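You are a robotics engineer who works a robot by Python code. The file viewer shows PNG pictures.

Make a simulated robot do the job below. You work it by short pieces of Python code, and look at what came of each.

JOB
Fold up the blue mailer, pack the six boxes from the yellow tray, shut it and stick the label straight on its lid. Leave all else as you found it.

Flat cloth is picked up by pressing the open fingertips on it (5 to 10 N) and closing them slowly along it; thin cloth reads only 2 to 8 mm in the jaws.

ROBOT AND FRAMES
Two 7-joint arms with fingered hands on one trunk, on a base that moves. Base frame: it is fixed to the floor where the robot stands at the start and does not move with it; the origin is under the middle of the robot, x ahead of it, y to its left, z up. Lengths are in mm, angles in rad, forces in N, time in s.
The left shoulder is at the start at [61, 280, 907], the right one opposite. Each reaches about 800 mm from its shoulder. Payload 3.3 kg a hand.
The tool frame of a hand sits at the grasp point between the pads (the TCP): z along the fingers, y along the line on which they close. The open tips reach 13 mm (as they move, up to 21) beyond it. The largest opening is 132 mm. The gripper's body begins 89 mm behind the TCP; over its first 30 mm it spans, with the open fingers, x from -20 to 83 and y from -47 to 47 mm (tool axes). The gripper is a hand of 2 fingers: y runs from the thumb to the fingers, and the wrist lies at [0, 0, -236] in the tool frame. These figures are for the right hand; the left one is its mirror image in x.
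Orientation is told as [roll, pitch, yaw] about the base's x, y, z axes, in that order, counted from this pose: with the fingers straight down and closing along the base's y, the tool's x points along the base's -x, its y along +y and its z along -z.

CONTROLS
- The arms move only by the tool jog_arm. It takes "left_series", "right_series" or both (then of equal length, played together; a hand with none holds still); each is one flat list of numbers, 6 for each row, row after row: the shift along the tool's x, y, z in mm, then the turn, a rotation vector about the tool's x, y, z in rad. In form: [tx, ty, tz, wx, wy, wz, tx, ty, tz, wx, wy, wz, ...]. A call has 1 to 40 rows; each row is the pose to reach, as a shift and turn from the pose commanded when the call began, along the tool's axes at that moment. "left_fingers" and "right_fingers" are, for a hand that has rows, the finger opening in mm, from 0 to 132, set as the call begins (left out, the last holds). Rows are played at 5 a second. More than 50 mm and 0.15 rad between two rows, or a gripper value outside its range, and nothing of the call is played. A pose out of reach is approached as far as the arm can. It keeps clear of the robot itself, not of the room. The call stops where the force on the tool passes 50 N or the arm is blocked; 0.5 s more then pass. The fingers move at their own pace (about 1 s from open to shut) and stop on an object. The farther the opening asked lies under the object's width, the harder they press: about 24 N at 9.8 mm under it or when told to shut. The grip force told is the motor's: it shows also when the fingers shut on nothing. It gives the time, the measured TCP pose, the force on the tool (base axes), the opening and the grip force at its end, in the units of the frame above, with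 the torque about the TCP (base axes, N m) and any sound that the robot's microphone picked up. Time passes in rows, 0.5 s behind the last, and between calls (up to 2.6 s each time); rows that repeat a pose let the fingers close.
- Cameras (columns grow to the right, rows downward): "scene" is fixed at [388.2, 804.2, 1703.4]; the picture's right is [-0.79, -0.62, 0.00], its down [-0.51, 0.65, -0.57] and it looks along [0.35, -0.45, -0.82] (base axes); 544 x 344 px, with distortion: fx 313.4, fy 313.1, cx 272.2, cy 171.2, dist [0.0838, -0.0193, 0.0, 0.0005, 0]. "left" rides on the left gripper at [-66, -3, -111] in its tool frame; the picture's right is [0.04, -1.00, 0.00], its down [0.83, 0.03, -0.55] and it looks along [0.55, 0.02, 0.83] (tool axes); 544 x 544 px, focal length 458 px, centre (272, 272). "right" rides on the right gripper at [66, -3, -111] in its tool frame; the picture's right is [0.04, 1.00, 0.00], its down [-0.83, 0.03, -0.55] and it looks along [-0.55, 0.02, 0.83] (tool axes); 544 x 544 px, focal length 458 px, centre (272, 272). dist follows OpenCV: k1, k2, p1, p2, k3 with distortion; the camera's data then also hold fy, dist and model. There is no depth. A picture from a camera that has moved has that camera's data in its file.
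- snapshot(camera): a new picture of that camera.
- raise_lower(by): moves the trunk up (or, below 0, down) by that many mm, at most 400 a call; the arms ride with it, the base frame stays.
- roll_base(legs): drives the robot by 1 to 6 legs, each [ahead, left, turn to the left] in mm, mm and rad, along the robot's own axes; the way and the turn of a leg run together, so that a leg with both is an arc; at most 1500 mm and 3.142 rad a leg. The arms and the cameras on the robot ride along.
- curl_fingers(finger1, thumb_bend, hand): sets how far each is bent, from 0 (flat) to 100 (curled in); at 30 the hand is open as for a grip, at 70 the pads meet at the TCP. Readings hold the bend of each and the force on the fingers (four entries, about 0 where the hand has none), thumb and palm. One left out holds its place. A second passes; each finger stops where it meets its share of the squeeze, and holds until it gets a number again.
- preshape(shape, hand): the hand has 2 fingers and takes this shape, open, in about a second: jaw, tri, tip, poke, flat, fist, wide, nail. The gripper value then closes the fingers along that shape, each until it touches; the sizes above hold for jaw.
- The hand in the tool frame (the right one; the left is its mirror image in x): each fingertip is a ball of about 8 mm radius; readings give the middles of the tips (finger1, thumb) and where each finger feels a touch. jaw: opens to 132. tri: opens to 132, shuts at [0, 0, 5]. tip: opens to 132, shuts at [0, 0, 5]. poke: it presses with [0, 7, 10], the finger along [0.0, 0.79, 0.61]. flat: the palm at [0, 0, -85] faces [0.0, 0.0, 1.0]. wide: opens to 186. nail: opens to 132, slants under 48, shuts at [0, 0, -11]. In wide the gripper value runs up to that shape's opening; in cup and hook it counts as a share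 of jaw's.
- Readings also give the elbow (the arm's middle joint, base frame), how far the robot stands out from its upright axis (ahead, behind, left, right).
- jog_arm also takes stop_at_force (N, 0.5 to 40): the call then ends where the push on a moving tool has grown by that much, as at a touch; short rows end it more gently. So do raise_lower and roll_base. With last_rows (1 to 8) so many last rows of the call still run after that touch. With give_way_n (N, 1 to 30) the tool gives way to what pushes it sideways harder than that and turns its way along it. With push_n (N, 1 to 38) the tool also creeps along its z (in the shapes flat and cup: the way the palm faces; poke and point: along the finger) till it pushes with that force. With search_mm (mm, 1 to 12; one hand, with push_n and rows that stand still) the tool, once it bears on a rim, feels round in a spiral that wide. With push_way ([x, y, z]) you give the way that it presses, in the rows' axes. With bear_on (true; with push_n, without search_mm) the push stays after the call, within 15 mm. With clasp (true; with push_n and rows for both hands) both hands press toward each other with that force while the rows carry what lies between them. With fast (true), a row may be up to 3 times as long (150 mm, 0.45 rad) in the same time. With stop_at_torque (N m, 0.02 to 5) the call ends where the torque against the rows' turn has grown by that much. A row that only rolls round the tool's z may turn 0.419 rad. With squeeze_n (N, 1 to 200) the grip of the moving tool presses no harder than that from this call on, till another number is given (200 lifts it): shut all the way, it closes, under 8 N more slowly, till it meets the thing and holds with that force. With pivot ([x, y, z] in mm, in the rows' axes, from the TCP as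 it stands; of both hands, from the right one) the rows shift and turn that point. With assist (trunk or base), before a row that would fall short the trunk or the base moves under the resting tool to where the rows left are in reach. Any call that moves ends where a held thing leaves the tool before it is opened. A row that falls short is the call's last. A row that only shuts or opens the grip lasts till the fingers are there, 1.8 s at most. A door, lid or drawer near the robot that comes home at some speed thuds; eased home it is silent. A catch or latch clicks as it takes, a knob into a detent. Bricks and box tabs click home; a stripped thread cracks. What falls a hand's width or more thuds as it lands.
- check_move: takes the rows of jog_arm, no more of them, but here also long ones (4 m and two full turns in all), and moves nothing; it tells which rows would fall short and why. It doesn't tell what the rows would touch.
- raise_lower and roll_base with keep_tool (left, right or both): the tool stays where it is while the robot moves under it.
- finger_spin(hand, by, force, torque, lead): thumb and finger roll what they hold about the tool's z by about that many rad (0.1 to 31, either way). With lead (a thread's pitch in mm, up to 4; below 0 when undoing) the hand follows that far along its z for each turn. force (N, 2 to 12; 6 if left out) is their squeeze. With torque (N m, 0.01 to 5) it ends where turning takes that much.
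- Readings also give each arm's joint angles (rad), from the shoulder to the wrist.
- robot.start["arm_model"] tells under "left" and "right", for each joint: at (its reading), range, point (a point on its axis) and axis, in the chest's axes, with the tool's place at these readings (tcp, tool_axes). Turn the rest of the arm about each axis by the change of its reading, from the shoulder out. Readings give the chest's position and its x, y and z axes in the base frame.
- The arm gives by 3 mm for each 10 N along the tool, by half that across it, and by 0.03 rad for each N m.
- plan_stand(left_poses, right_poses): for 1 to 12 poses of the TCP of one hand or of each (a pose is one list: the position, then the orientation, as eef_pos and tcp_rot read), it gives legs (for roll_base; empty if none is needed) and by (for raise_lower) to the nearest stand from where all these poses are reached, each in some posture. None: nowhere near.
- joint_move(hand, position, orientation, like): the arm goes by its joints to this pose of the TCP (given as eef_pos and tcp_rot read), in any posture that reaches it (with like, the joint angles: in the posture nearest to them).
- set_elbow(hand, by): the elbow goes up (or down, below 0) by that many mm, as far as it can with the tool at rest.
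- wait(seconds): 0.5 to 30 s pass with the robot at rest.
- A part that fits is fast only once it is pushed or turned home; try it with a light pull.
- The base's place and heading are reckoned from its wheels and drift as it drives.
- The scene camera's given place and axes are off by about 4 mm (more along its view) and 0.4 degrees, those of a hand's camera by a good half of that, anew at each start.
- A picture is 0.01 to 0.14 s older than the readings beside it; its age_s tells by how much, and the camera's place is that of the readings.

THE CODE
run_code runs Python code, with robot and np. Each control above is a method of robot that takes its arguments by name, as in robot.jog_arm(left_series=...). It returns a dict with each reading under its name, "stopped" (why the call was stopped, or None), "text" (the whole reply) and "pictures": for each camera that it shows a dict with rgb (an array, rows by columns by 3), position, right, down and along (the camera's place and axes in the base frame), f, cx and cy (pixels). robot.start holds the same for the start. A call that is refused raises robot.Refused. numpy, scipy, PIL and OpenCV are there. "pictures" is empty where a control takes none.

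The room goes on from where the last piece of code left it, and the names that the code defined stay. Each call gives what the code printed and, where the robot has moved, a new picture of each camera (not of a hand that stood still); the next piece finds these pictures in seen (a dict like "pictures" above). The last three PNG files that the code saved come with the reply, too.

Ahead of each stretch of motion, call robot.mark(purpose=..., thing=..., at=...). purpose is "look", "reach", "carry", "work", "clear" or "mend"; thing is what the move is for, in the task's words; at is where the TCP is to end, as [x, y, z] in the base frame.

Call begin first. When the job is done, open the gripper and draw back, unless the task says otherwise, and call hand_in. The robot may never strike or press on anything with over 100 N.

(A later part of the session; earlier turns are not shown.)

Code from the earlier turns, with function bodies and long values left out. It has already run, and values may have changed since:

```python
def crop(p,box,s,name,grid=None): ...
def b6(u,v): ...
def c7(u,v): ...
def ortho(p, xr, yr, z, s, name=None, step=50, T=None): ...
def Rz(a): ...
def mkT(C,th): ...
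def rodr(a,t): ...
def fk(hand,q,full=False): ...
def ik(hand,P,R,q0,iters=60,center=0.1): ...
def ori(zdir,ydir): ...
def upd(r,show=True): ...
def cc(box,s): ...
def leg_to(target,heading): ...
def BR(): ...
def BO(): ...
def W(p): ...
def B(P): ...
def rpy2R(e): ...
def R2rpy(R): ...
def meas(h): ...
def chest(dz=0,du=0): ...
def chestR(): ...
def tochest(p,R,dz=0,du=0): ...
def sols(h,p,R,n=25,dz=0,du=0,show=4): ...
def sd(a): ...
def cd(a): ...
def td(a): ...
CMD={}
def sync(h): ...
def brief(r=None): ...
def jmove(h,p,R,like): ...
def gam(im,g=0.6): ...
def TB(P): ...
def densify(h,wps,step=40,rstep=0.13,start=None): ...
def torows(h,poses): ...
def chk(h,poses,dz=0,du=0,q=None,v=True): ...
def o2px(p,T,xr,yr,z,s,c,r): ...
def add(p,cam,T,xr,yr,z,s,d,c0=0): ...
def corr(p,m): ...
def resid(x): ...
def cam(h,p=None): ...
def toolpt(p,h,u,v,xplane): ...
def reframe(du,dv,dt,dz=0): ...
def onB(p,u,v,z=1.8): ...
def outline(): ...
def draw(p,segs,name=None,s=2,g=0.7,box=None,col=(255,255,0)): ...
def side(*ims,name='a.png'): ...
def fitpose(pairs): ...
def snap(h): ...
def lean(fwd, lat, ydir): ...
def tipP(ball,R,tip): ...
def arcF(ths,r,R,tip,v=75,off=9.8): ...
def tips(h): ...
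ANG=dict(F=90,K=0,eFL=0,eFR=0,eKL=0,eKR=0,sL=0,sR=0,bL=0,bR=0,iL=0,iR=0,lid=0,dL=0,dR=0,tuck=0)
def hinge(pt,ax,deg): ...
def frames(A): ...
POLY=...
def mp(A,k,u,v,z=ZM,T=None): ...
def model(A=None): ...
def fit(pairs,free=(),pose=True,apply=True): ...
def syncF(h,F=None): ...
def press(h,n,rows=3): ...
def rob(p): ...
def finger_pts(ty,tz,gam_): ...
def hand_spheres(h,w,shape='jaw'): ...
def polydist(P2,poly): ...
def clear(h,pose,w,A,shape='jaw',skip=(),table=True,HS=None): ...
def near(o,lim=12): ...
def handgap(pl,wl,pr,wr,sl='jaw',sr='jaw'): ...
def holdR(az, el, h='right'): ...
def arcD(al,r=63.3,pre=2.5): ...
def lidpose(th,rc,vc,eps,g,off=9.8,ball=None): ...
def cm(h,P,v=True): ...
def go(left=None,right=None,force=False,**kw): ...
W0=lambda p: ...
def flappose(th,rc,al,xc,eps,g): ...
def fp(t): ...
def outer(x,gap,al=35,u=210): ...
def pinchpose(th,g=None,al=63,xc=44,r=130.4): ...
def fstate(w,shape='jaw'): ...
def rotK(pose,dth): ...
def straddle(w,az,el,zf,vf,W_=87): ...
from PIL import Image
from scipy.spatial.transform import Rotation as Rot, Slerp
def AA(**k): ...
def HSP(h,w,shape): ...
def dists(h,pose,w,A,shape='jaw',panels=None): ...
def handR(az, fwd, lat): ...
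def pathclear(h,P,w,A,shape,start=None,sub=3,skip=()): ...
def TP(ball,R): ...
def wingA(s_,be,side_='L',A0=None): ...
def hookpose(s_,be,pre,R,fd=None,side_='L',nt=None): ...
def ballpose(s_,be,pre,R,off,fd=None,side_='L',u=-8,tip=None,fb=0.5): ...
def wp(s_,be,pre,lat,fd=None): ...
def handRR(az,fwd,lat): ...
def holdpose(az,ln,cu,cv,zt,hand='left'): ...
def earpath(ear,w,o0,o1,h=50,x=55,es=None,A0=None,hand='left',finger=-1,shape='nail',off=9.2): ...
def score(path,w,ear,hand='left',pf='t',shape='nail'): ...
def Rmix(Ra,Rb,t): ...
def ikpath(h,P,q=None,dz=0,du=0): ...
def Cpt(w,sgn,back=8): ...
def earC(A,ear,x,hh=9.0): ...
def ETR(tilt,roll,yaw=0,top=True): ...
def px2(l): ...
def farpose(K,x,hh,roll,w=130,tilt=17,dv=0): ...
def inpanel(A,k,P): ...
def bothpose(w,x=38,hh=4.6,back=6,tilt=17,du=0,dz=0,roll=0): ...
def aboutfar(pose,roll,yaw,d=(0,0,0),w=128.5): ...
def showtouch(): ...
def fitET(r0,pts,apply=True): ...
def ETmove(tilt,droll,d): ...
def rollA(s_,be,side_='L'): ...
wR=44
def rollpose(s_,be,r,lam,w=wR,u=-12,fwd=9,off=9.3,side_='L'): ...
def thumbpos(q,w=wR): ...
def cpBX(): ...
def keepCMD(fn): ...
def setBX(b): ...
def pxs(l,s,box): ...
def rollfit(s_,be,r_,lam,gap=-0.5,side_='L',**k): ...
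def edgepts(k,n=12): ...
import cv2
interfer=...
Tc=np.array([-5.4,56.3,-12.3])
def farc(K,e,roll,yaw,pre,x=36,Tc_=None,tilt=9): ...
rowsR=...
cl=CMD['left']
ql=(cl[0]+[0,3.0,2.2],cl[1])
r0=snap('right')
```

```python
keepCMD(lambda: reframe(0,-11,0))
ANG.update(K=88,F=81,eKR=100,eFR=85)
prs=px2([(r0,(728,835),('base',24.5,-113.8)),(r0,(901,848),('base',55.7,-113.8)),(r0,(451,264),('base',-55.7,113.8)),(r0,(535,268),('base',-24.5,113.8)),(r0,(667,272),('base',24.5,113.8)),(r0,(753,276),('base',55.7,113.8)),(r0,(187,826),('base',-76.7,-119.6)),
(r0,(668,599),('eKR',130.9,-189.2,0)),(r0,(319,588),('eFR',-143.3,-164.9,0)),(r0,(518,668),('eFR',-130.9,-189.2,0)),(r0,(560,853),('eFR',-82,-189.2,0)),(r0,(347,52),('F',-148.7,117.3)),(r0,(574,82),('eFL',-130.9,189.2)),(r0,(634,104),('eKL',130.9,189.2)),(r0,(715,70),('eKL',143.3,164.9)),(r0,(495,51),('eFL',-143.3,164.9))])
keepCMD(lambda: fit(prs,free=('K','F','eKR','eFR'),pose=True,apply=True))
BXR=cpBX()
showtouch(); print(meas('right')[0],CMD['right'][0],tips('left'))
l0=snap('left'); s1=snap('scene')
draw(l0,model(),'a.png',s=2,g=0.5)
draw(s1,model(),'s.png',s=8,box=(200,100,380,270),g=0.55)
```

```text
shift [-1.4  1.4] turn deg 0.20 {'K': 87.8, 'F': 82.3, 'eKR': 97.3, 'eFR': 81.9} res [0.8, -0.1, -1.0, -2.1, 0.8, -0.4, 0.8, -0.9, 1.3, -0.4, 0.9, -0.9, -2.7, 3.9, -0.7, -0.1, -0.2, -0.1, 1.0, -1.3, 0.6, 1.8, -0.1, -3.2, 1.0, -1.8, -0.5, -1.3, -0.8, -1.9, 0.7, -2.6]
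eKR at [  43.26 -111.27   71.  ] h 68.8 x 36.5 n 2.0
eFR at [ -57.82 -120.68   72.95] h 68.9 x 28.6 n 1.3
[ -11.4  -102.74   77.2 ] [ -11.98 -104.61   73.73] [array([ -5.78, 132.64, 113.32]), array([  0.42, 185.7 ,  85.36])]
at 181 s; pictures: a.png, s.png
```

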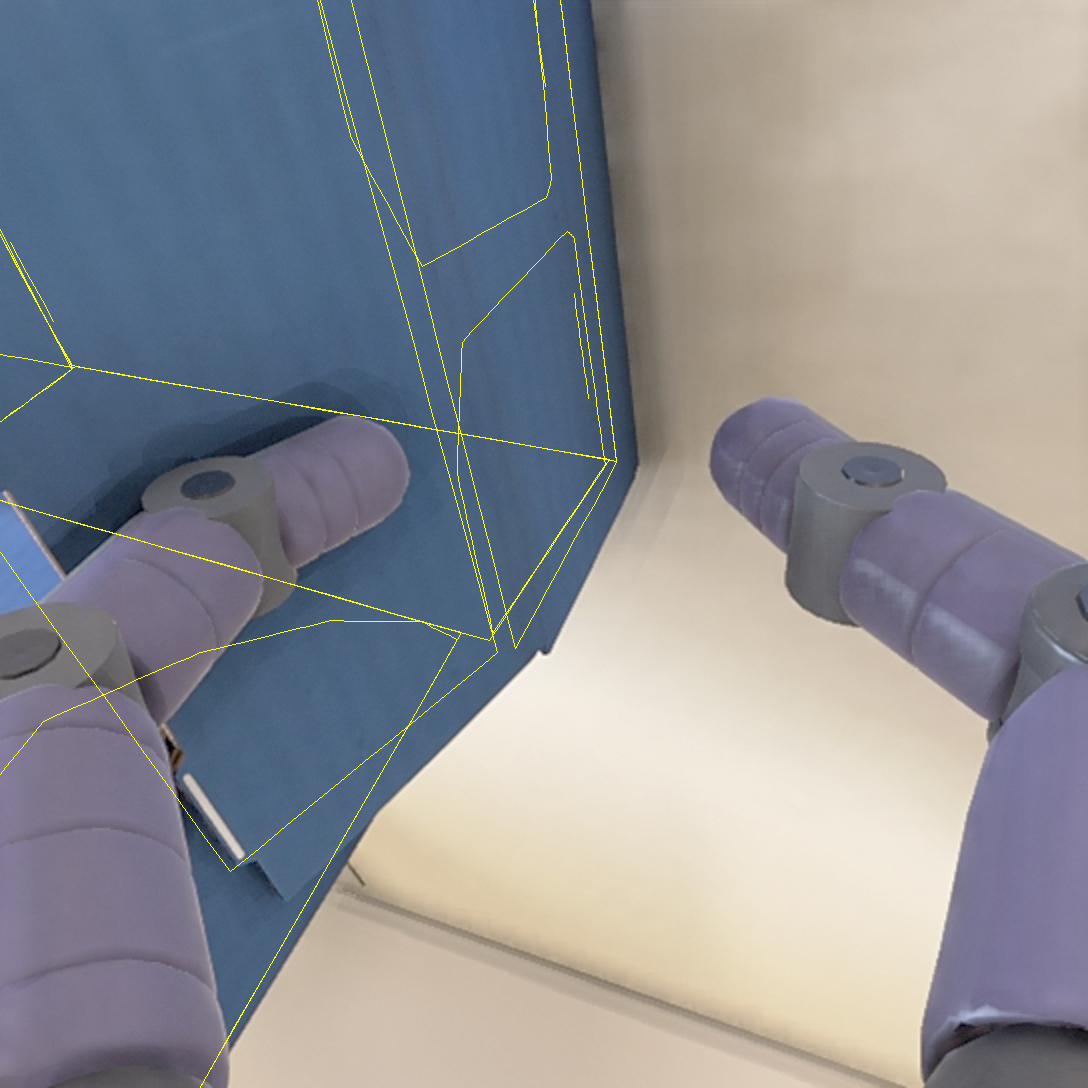

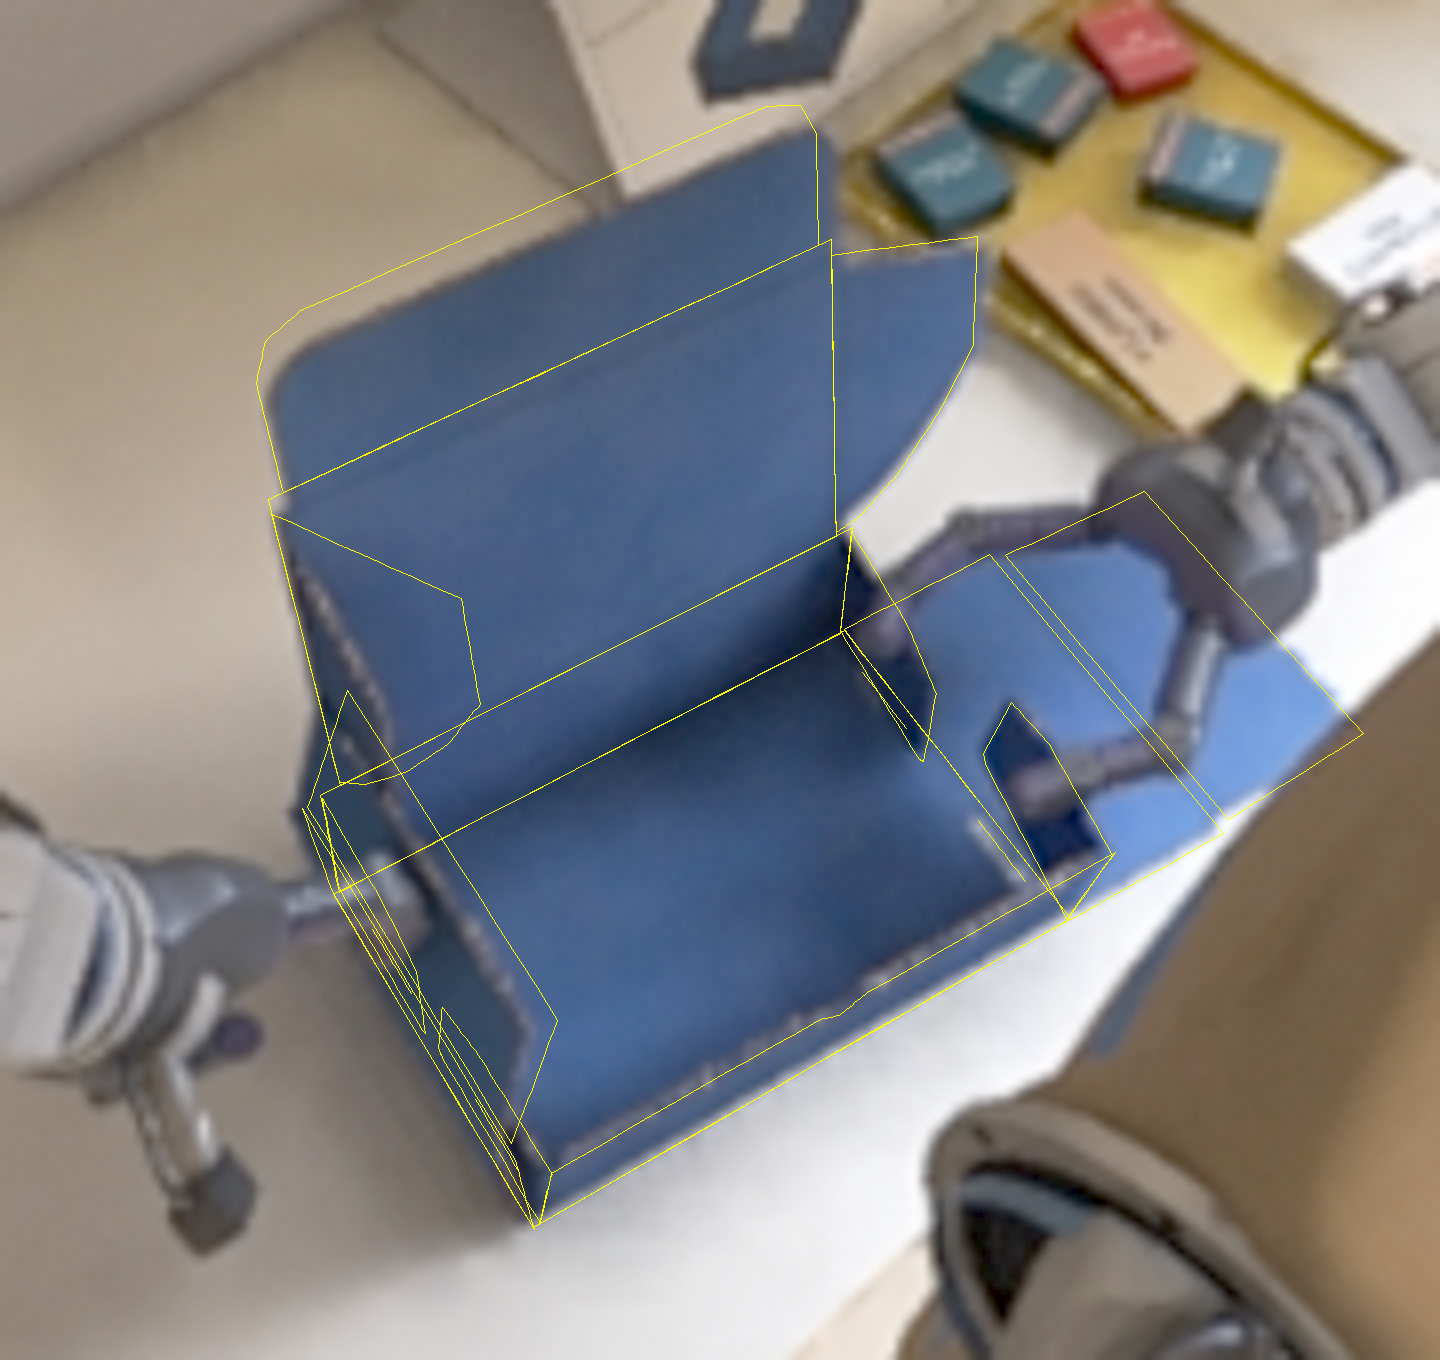

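```python
cR_hold=CMD['right']
def ETrel(c,droll,d):
    p,R=c; cc_=p+R@np.array([-6,0,-12.])
    Rn=Rot.from_rotvec(np.array([0,1,0])*np.radians(droll)).as_matrix()@R
    return (cc_+np.array(d)-Rn@np.array([-6,0,-12.]),Rn)
rows=[ETrel(cR_hold,-1.8,(7,0,3.2)),ETrel(cR_hold,-3.6,(14,0.5,3.3)),ETrel(cR_hold,-4.9,(20,1,2.9))]
robot.mark(purpose='mend',thing='back wall and lid (lean back to free the left dust flap)',at=W(rows[-1][0]).tolist())
r=go(right=rows,rf=108)
showtouch()
r0=snap('right'); l0=snap('left'); s1=snap('scene'); A=AA(K=63,F=87,lid=-2,dL=60,sL=84)
side(draw(l0,model(A),None,s=1),draw(r0,model(A),None,s=1))
draw(s1,model(A),'s.png',s=8,box=(200,100,380,270),g=0.55)
```

```text
left  p [ -2.3  161.56 103.1 ] z [0.12, -0.47, -0.88] y [-0.11, -0.88, 0.46] F [0.82 0.11 0.2 ] w 43.2 g 0.2 ff [0.5, 0.0, 0.0, 0.0, 0.1, 0.0]
      q [1.59, 0.92, -1.94, 2.08, -0.78, 0.03, 0.82] tips [[-0.5, 31.1, 5.7], [-0.6, -29.6, 5.0]] jaw [56.0, 57.0]
right p [   7.32 -102.29   78.9 ] z [-0.04, 0.99, -0.16] y [1.0, 0.05, 0.04] F [ 2.   -1.26  8.5 ] w 119.0 g 6.1 ff [4.5, 0.0, 0.0, 0.1, 4.6, 0.1]
      q [0.46, 0.89, -1.34, 1.76, -0.12, 0.48, 2.08] tips [[0.3, 72.1, 3.3], [0.0, -66.1, 3.1]] jaw [31.0, 35.0]
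t 181.8 stopped None ['left_touch: [[-0.2, 51.0, -4.7], -]', 'right_touch: [[-4.6, 69.1, -13.1], [-7.2, -68.8, -16.1]]', "right joints allow a turn about the tool's z of: [1.047, -5.411]"]
eKR at [  77.08 -112.39   79.44] h 78.5 x 3.2 n 5.1
eFR at [ -60.25 -122.83   71.46] h 67.7 x 26.4 n -1.2
at 182 s; pictures: scene, right, a.png, s.png
```

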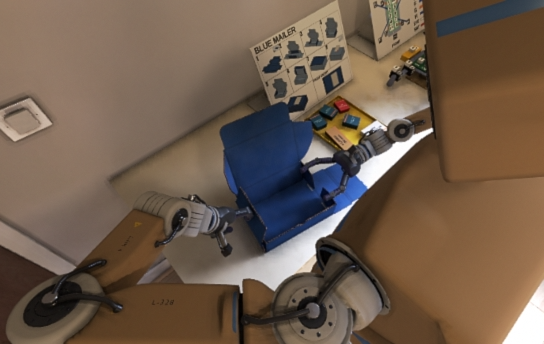

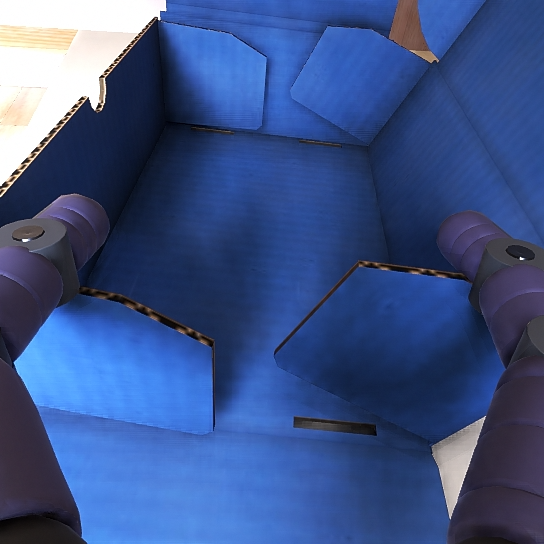

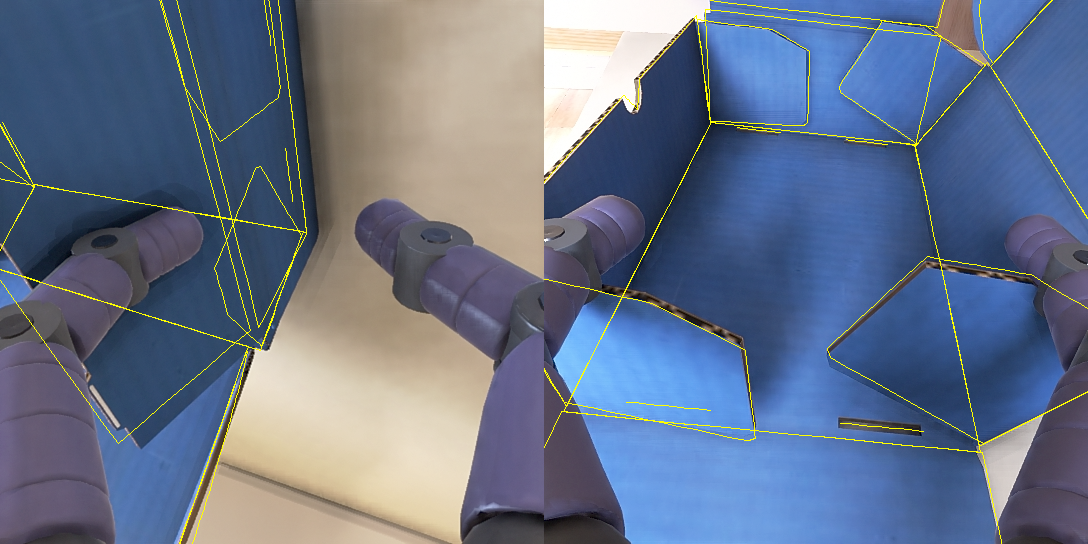

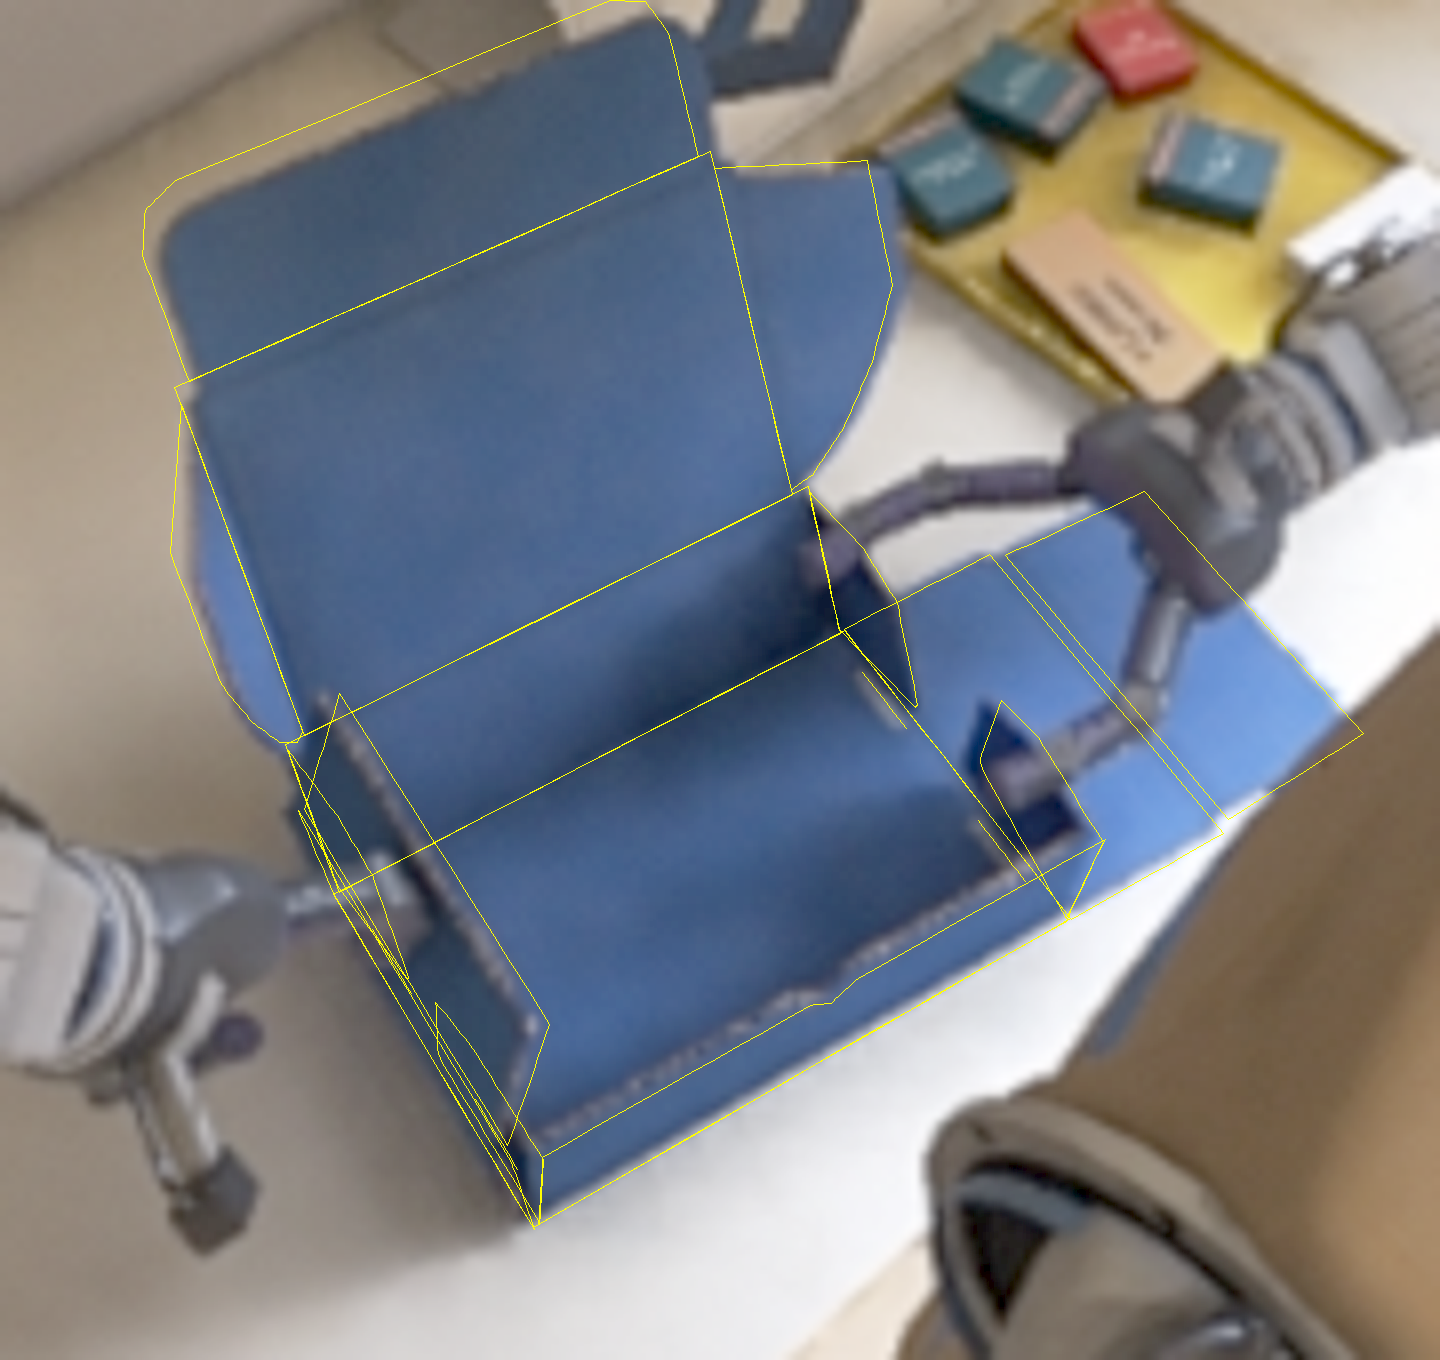

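```python
ANG.update(K=68,F=86,lid=0,dL=62,sL=84,bL=7,iL=8,eKL=89,eFL=89,eKR=97,eFR=83)
setBX(BXR); keepCMD(lambda: reframe(1.2,4.5,0)); BXL=cpBX()
print(CMD['left'][0],tips('left'),near(clear('left',meas('left'),44,ANG,'jaw'),20))
seq=[(87,22,46,30,0.5),(89,33,46,30,0.5),(90,45,46,29,0.8),(90,57,45,28,0.8)]
rows=[]
for s_,be,r_,lam,gap in seq:
    q,off=rollfit(s_,be,r_,lam,gap,u=-9,fwd=11); rows.append(q); A=rollA(s_,be); A['K']=88
    print(s_,be,round(off,1),q[0],near(clear('left',q,wR,A,'jaw'),25))
robot.mark(purpose='work',thing='left inner wall of the mailer (roll it over the ears)',at=W(rows[-1][0]).tolist())
r=go(left=densify('left',rows,step=10))
r0=snap('right'); l0=snap('left'); A=rollA(90,57)
a=draw(l0,model(A),None,s=1); setBX(BXR); b=draw(r0,model(A),None,s=1); setBX(BXL); side(a,b)
```

```text
[ -2.94 156.12 103.6 ] [array([ -6.57, 126.95, 112.27]), array([ -0.37, 180.87,  85.08])] {'iL': (-3.9, 'fmid')}
87 22 9.4 [ -6.98 146.3  116.8 ] {'iL': (1.4, 'ftip')}
89 33 9.4 [ -6.98 132.61 114.36] {'iL': (1.4, 'ftip')}
90 45 9.7 [ -7.07 121.47 110.2 ] {'iL': (1.7, 'ftip'), 'sL': (22.1, 'ttip')}
90 57 9.7 [ -7.17 114.18 103.82] {'iL': (1.7, 'ftip'), 'sL': (13.0, 'ttip'), 'dL': (19.0, 'lamp'), 'eFL': (23.9, 'ttip')}
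left  p [ -8.86 115.87 105.5 ] z [0.17, -0.46, -0.87] y [-0.09, -0.89, 0.45] F [-0.13  1.99  1.9 ] w 43.1 g 0.0 ff [3.1, 0.0, 0.1, 0.1, 0.1, 0.1]
      q [1.55, 0.83, -1.91, 2.18, -0.76, -0.14, 0.97] tips [[0.1, 27.9, 5.6], [-0.6, -29.6, 5.0]] jaw [58.0, 57.0]
right p [   5.91 -105.69   79.  ] z [-0.04, 0.99, -0.16] y [1.0, 0.05, 0.06] F [ 0.2  -0.78  6.7 ] w 105.9 g 1.0 ff [3.0, 0.0, 0.1, 0.1, 3.6, 0.0]
      q [0.45, 0.89, -1.34, 1.76, -0.12, 0.48, 2.06] tips [[0.3, 61.1, 5.7], [0.2, -59.7, 5.0]] jaw [38.0, 39.0]
t 184.3 stopped None ['left_touch: [[-5.2, 27.9, 13.9], -]', 'right_touch: [[-6.4, 60.7, -9.8], [-7.1, -61.6, -15.4]]', "left joints allow a turn about the tool's z of: [4.014, -1.92]"]
at 184 s; pictures: scene, left, a.png
```

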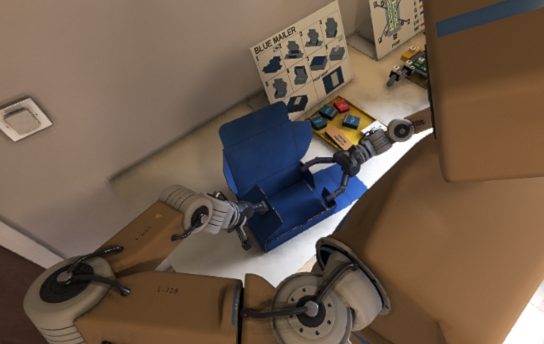

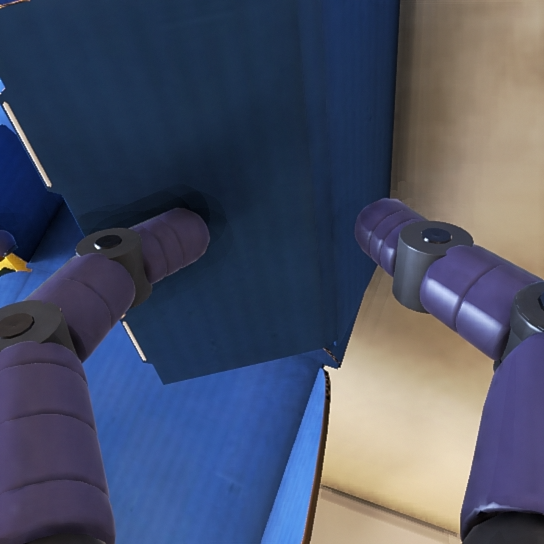

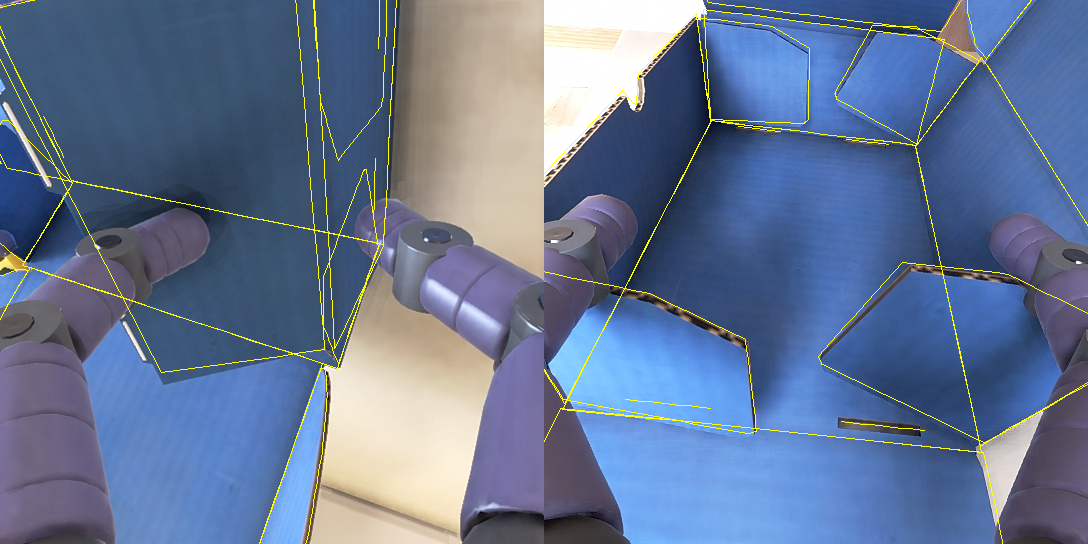

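```python
setBX(BXR)
c=CMD['right']
rows=[ETrel(c,4.1*t,(-11.3*t,0,-3.6*t)) for t in (0.12,0.28,0.46,0.66,0.85,1.0)]
robot.mark(purpose='work',thing='front and back walls of the mailer (by their right ears)',at=W(rows[-1][0]).tolist())
r=go(right=rows,rf=66)
ANG.update(K=88,F=86,sL=90,bL=27,iL=27)
showtouch()
r0=snap('right'); l0=snap('left')
b=draw(r0,model(),None,s=1); setBX(BXL); a=draw(l0,model(),None,s=1); side(a,b)
```

```text
left  p [ -7.47 120.44 105.1 ] z [0.17, -0.46, -0.87] y [-0.09, -0.89, 0.45] F [0.12 1.34 1.2 ] w 44.5 g 0.0 ff [2.4, 0.0, 0.1, 0.1, 0.0, 0.1]
      q [1.55, 0.83, -1.91, 2.18, -0.76, -0.14, 0.97] tips [[0.0, 31.2, 5.2], [-0.6, -29.6, 5.0]] jaw [56.0, 57.0]
right p [  -3.73 -100.38   76.2 ] z [-0.05, 0.99, -0.16] y [1.0, 0.05, 0.0] F [ 0.72 -0.47 11.9 ] w 57.5 g 2.7 ff [10.3, 0.0, 0.0, 0.0, 1.6, 0.0]
      q [0.43, 0.89, -1.34, 1.77, -0.12, 0.48, 2.1] tips [[0.0, 37.9, 5.1], [0.5, -34.5, 4.2]] jaw [52.0, 53.0]
t 186.0 stopped None ['left_touch: [[-5.3, 31.1, 15.3], -]', 'right_touch: [[-6.3, 51.4, -11.3], [-7.9, -42.3, -15.1]]', "right joints allow a turn about the tool's z of: [1.047, -5.411]"]
eKR at [  48.19 -110.11   71.79] h 69.9 x 31.6 n 4.0
eFR at [ -45.22 -118.5    70.74] h 67.5 x 36.2 n 3.8
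at 186 s; pictures: scene, right, a.png
```

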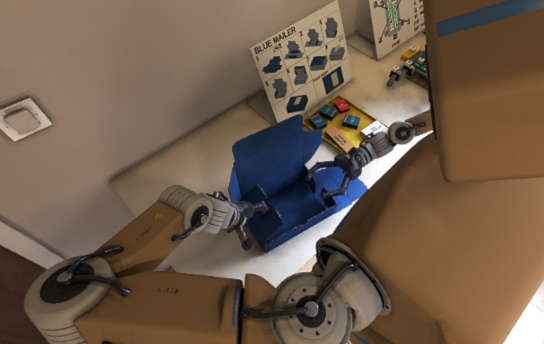

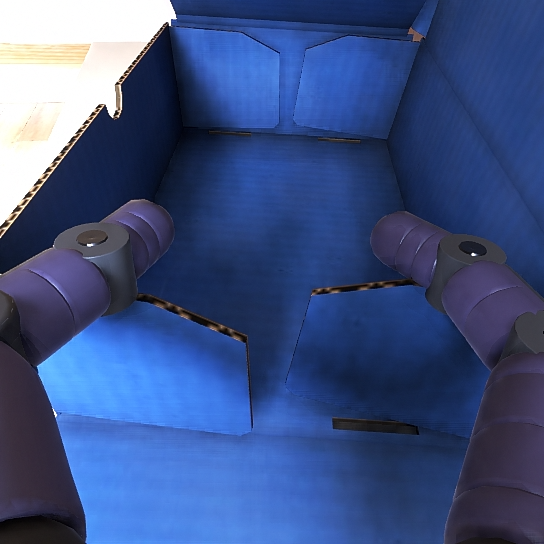

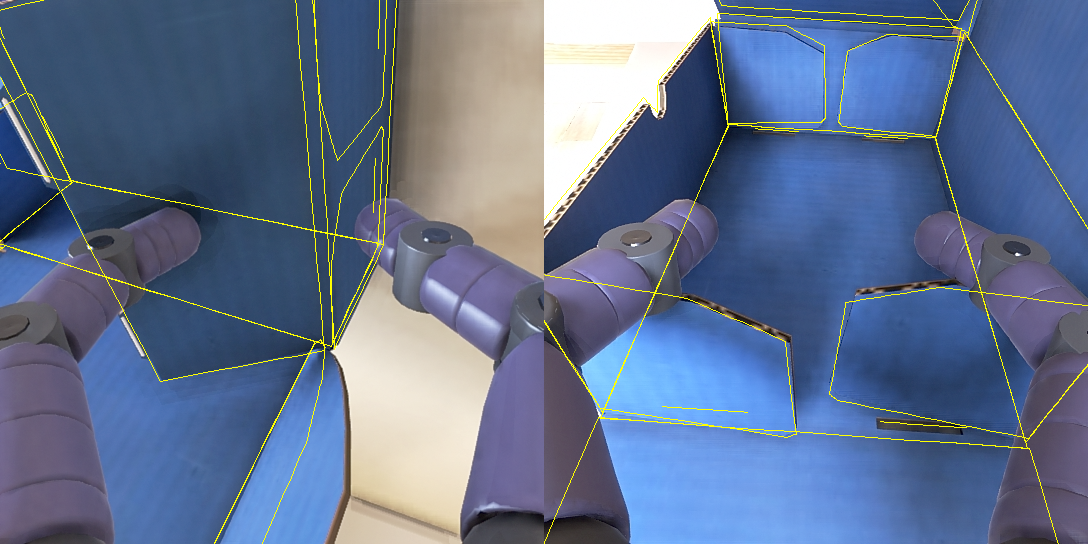

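```python
setBX(BXR); qr=ETrel(CMD['right'],-1.3,(0,0,-0.5)); qrw=(W(qr[0]),BR()@qr[1]); setBX(BXL); qr=(B(qrw[0]),BR().T@qrw[1])
seq=[(90,66,44,27),(90,75,43.5,25),(90,83,43,23.5),(90,91,42.5,22)]
rows=[rollpose(s_,be,r_,lam,u=-9,fwd=11,off=9.8) for s_,be,r_,lam in seq]
for q,(s_,be,_,_) in zip(rows,seq): print(q[0],thumbpos(q),near(clear('left',q,wR,dict(rollA(s_,be),dL=55),'jaw'),22))
robot.mark(purpose='work',thing='left inner wall of the mailer (roll it over the ears)',at=W(rows[-1][0]).tolist())
r=go(left=rows,right=[qr])
r0=snap('right'); l0=snap('left'); A=rollA(90,90)
a=draw(l0,model(A),None,s=1); setBX(BXR); b=draw(r0,model(A),None,s=1); setBX(BXL); side(a,b)
```

```text
[ -7.27 110.1   98.37] [ -3.83 134.96  80.67] {'iL': (1.8, 'ftip'), 'sL': (7.5, 'ttip'), 'dL': (14.1, 'lamp'), 'eFL': (17.8, 'ttip'), 'eKL': (21.4, 'ttip')}
[ -7.46 106.64  93.04] [ -4.19 132.11  76.2 ] {'iL': (1.8, 'ftip'), 'sL': (3.7, 'ttip'), 'dL': (12.3, 'lamp'), 'eFL': (12.7, 'ttip'), 'eKL': (16.6, 'ttip')}
[ -7.61 104.41  87.82] [ -4.46 130.32  71.63] {'sL': (1.8, 'ttip'), 'iL': (1.8, 'ftip'), 'eFL': (8.3, 'ttip'), 'dL': (12.1, 'lamp'), 'eKL': (12.6, 'ttip')}
[ -7.76 103.01  82.41] [ -4.74 129.33  66.88] {'sL': (0.8, 'ttip'), 'iL': (1.8, 'ftip'), 'eFL': (4.7, 'ttip'), 'eKL': (9.4, 'ttip'), 'dL': (12.6, 'lamp')}
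left  p [ -8.53 104.61  82.9 ] z [0.18, -0.37, -0.91] y [-0.07, -0.93, 0.36] F [-0.21  1.1   2.2 ] w 44.1 g 0.1 ff [2.3, 0.1, 0.0, 0.0, 0.1, 0.0]
      q [1.53, 0.69, -1.93, 2.17, -0.83, -0.29, 1.09] tips [[0.9, 31.6, 6.4], [-0.6, -29.6, 5.0]] jaw [56.0, 57.0]
right p [  -3.34 -105.66   75.3 ] z [-0.04, 0.99, -0.16] y [1.0, 0.05, 0.01] F [ 0.54 -0.    9.6 ] w 61.8 g 0.5 ff [5.6, 0.0, 0.0, 0.1, 4.3, 0.0]
      q [0.43, 0.89, -1.34, 1.77, -0.12, 0.48, 2.09] tips [[0.6, 38.8, 5.5], [-0.4, -38.9, 4.6]] jaw [51.0, 51.0]
t 187.4 stopped None ['left_touch: [[-4.9, 30.8, 15.6], -]', 'right_touch: [[-7.0, 50.7, -11.7], [-6.4, -44.8, -14.9]]', "left joints allow a turn about the tool's z of: [4.189, -1.92]", "right joints allow a turn about the tool's z of: [1.047, -5.411]"]
at 187 s; pictures: scene, right, left, a.png
```

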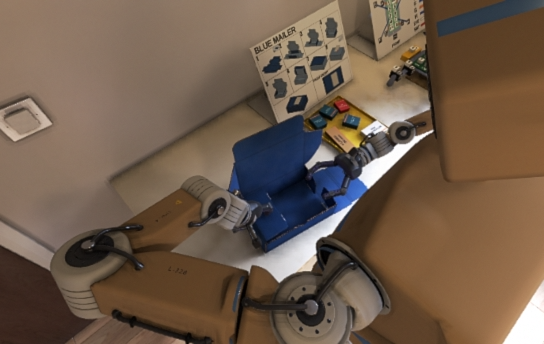

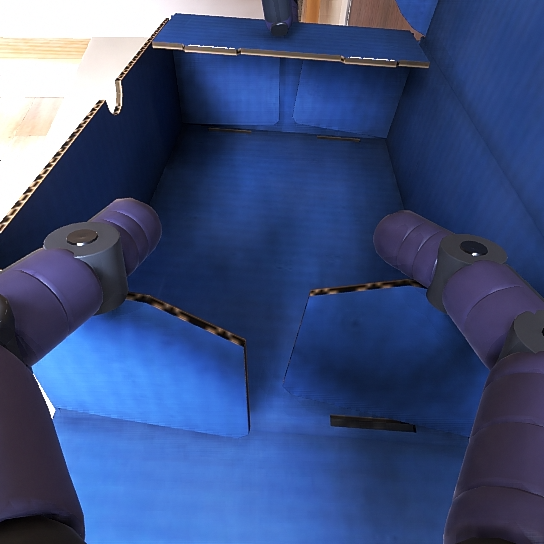

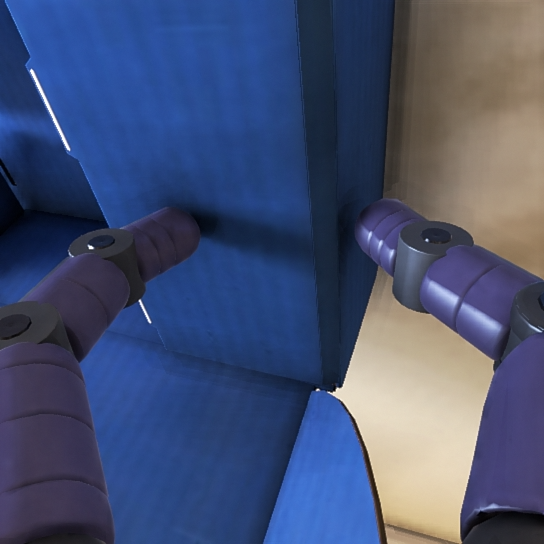

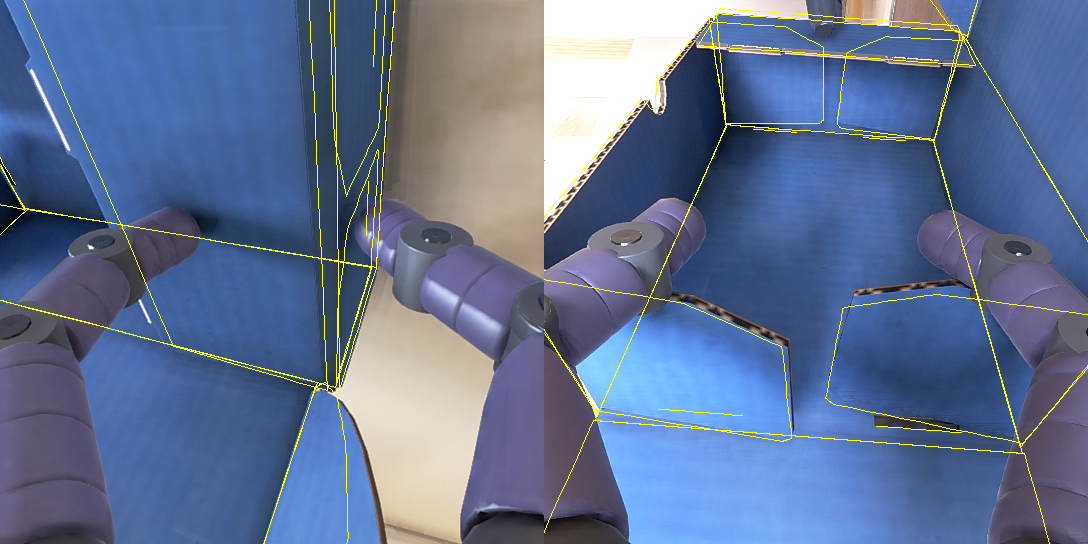

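```python
seq=[(90,100,42.5,19),(90,109,43.5,15.5),(90,118,46,12),(90,125,48.5,9.5),(90,131,51.5,7.5)]
rows=[rollpose(s_,be,r_,lam,u=-9,fwd=11,off=9.6) for s_,be,r_,lam in seq]
rows=[(q[0]+[0,-1,0],q[1]) for q in rows]
for q,(s_,be,_,_) in zip(rows,seq): print(q[0],thumbpos(q),near(clear('left',q,wR,dict(rollA(s_,be),dL=55),'jaw'),22))
r=go(left=rows)
r0=snap('right'); l0=snap('left'); A=rollA(90,131)
a=draw(l0,model(A),None,s=1); setBX(BXR); b=draw(r0,model(A),None,s=1); setBX(BXL); side(a,b)
gam(Image.fromarray(l0['rgb']).crop((120,200,420,500)).resize((1200,1200),Image.BICUBIC),0.6).save('b.png')
```

```text
[ -8.05 101.01  76.62] [ -5.3  128.12  62.45] {'sL': (-0.4, 'ttip'), 'eFL': (1.7, 'ttip'), 'iL': (1.8, 'ftip'), 'eKL': (7.2, 'ttip'), 'dL': (15.1, 'lamp')}
[ -8.4  100.12  70.88] [ -5.96 128.05  58.33] {'sL': (-0.5, 'ttip'), 'eFL': (1.2, 'ttip'), 'iL': (1.9, 'ftip'), 'eKL': (6.9, 'ttip'), 'dL': (19.0, 'lamp')}
[-8.75 99.02 64.24] [ -6.64 127.66  53.36] {'sL': (-0.8, 'ttip'), 'eFL': (0.6, 'ttip'), 'iL': (2.1, 'ftip'), 'eKL': (7.1, 'ttip')}
[-9.   98.68 58.34] [ -7.13 127.77  48.68] {'sL': (-0.7, 'ttip'), 'eFL': (0.6, 'ttip'), 'iL': (2.2, 'ftip'), 'eKL': (7.4, 'ttip')}
[-9.21 98.53 52.47] [ -7.52 127.94  43.79] {'sL': (-0.6, 'ttip'), 'eFL': (0.8, 'ttip'), 'iL': (2.3, 'ftip'), 'eKL': (7.7, 'ttip')}
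left  p [-10.59  97.8   53.7 ] z [0.19, -0.13, -0.97] y [-0.02, -0.99, 0.13] F [-0.47 -0.72  2.1 ] w 43.8 g 0.2 ff [1.9, 0.1, 0.1, 0.1, 0.1, 0.0]
      q [1.55, 0.37, -2.0, 2.11, -1.04, -0.42, 1.43] tips [[-0.2, 29.6, 5.1], [-0.6, -29.6, 5.0]] jaw [57.0, 57.0]
right p [  -3.44 -106.23   75.2 ] z [-0.04, 0.99, -0.16] y [1.0, 0.05, 0.01] F [ 0.22 -0.02  9.9 ] w 61.2 g 0.6 ff [5.0, 0.0, 0.1, 0.0, 4.8, 0.1]
      q [0.43, 0.89, -1.34, 1.78, -0.12, 0.48, 2.09] tips [[-0.4, 37.5, 5.7], [0.2, -40.3, 4.4]] jaw [52.0, 51.0]
t 188.8 stopped None ['left_touch: [[-4.8, 28.8, 13.6], -]', 'right_touch: [[-6.9, 50.8, -11.7], [-6.9, -44.1, -14.5]]', "left joints allow a turn about the tool's z of: [4.538, -1.571]"]
at 189 s; pictures: scene, left, a.png, b.png
```

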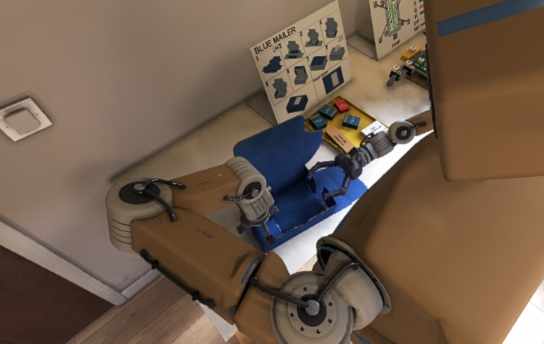

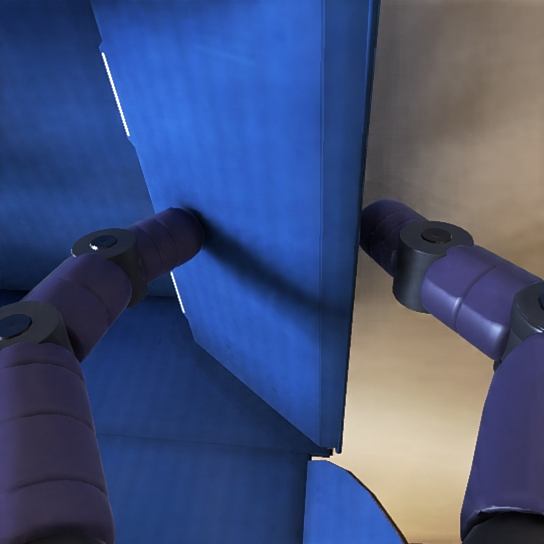

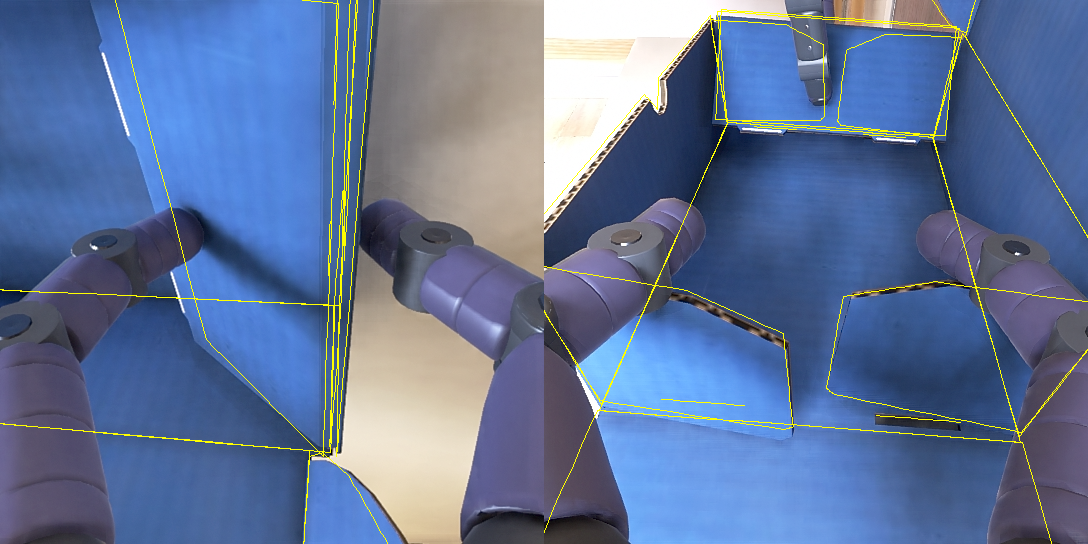

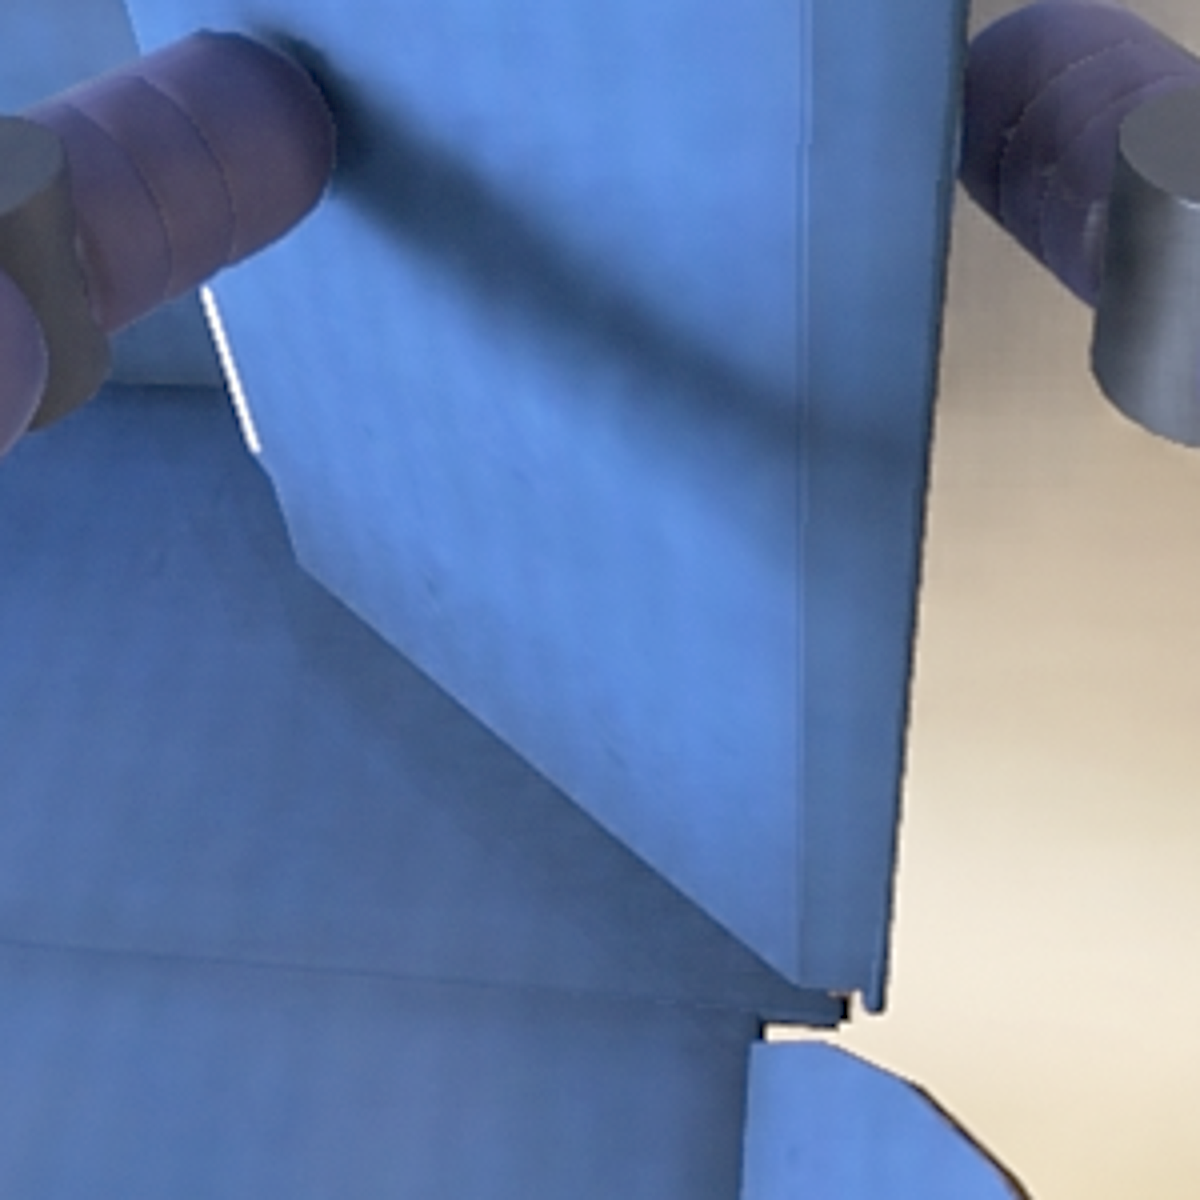

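```python
c=CMD['left']; Rf=handR(0,11,0); pfin=np.array([-9.5,116.3,32.5])
ts=(0.1,0.24,0.4,0.56,0.72,0.87,1.0)
rows=[(c[0]+(pfin-c[0])*np.array([t,t,min(1,t*1.35)]),Rmix(c[1],Rf,min(1,t*1.3))) for t in ts]
print(near(clear('left',rows[-1],7,dict(rollA(90,180),dL=55),'jaw'),25))
robot.mark(purpose='work',thing='left inner wall of the mailer (press it out against the ears)',at=W(pfin).tolist())
r=go(left=rows,lf=0,squeeze_n=7)
print([l for l in r['text'].split('\n') if 'sound' in l or 'click' in l or 'heard' in l])
r0=snap('right'); l0=snap('left'); A=rollA(90,180)
a=draw(l0,model(A),None,s=1); setBX(BXR); b=draw(r0,model(A),None,s=1); setBX(BXL); side(a,b)
gam(Image.fromarray(r0['rgb']).crop((140,0,440,170)).resize((1500,850),Image.BICUBIC),0.8).save('b.png')
```

```text
{'sL': (-0.4, 'ttip'), 'iL': (0.7, 'ftip'), 'eFL': (1.0, 'ttip'), 'eKL': (8.2, 'ttip'), 'base': (17.8, 'ftip'), 'table': (19.6, 'ftip')}
left  p [-10.49 106.32  39.4 ] z [0.19, -0.05, -0.98] y [-0.0, -1.0, 0.05] F [-0.34 -0.24 -0.8 ] w 29.5 g 7.2 ff [2.4, 0.0, 0.1, 0.1, 2.1, 0.1]
      q [1.53, 0.3, -2.03, 2.07, -1.11, -0.45, 1.5] tips [[-0.1, 21.5, 4.9], [0.0, -20.3, 4.2]] jaw [62.0, 62.0]
right p [  -4.17 -107.38   75.7 ] z [-0.04, 0.99, -0.16] y [1.0, 0.05, 0.01] F [ 1.08 -0.01  4.7 ] w 61.9 g 0.0 ff [1.8, 0.0, 0.0, 0.1, 2.5, 0.0]
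      q [0.43, 0.9, -1.34, 1.78, -0.12, 0.47, 2.09] tips [[0.5, 39.4, 5.1], [0.2, -40.3, 4.4]] jaw [51.0, 51.0]
t 190.1 stopped stopped in row 5 (left hand): the held thing left the tool; the commanded pose is now the measured one ['left_touch: [[-1.0, 17.0, 6.7], [-0.7, -14.1, 3.7]]', 'right_touch: [[-7.1, 50.8, -11.7], [-8.1, -45.5, -14.2]]', "left joints allow a turn about the tool's z of: [4.538, -1.571]", 'stopped in row 5 (left hand): the held thing left the tool; the commanded pose is now the measured one']
[]
at 191 s; pictures: scene, left, a.png, b.png
```

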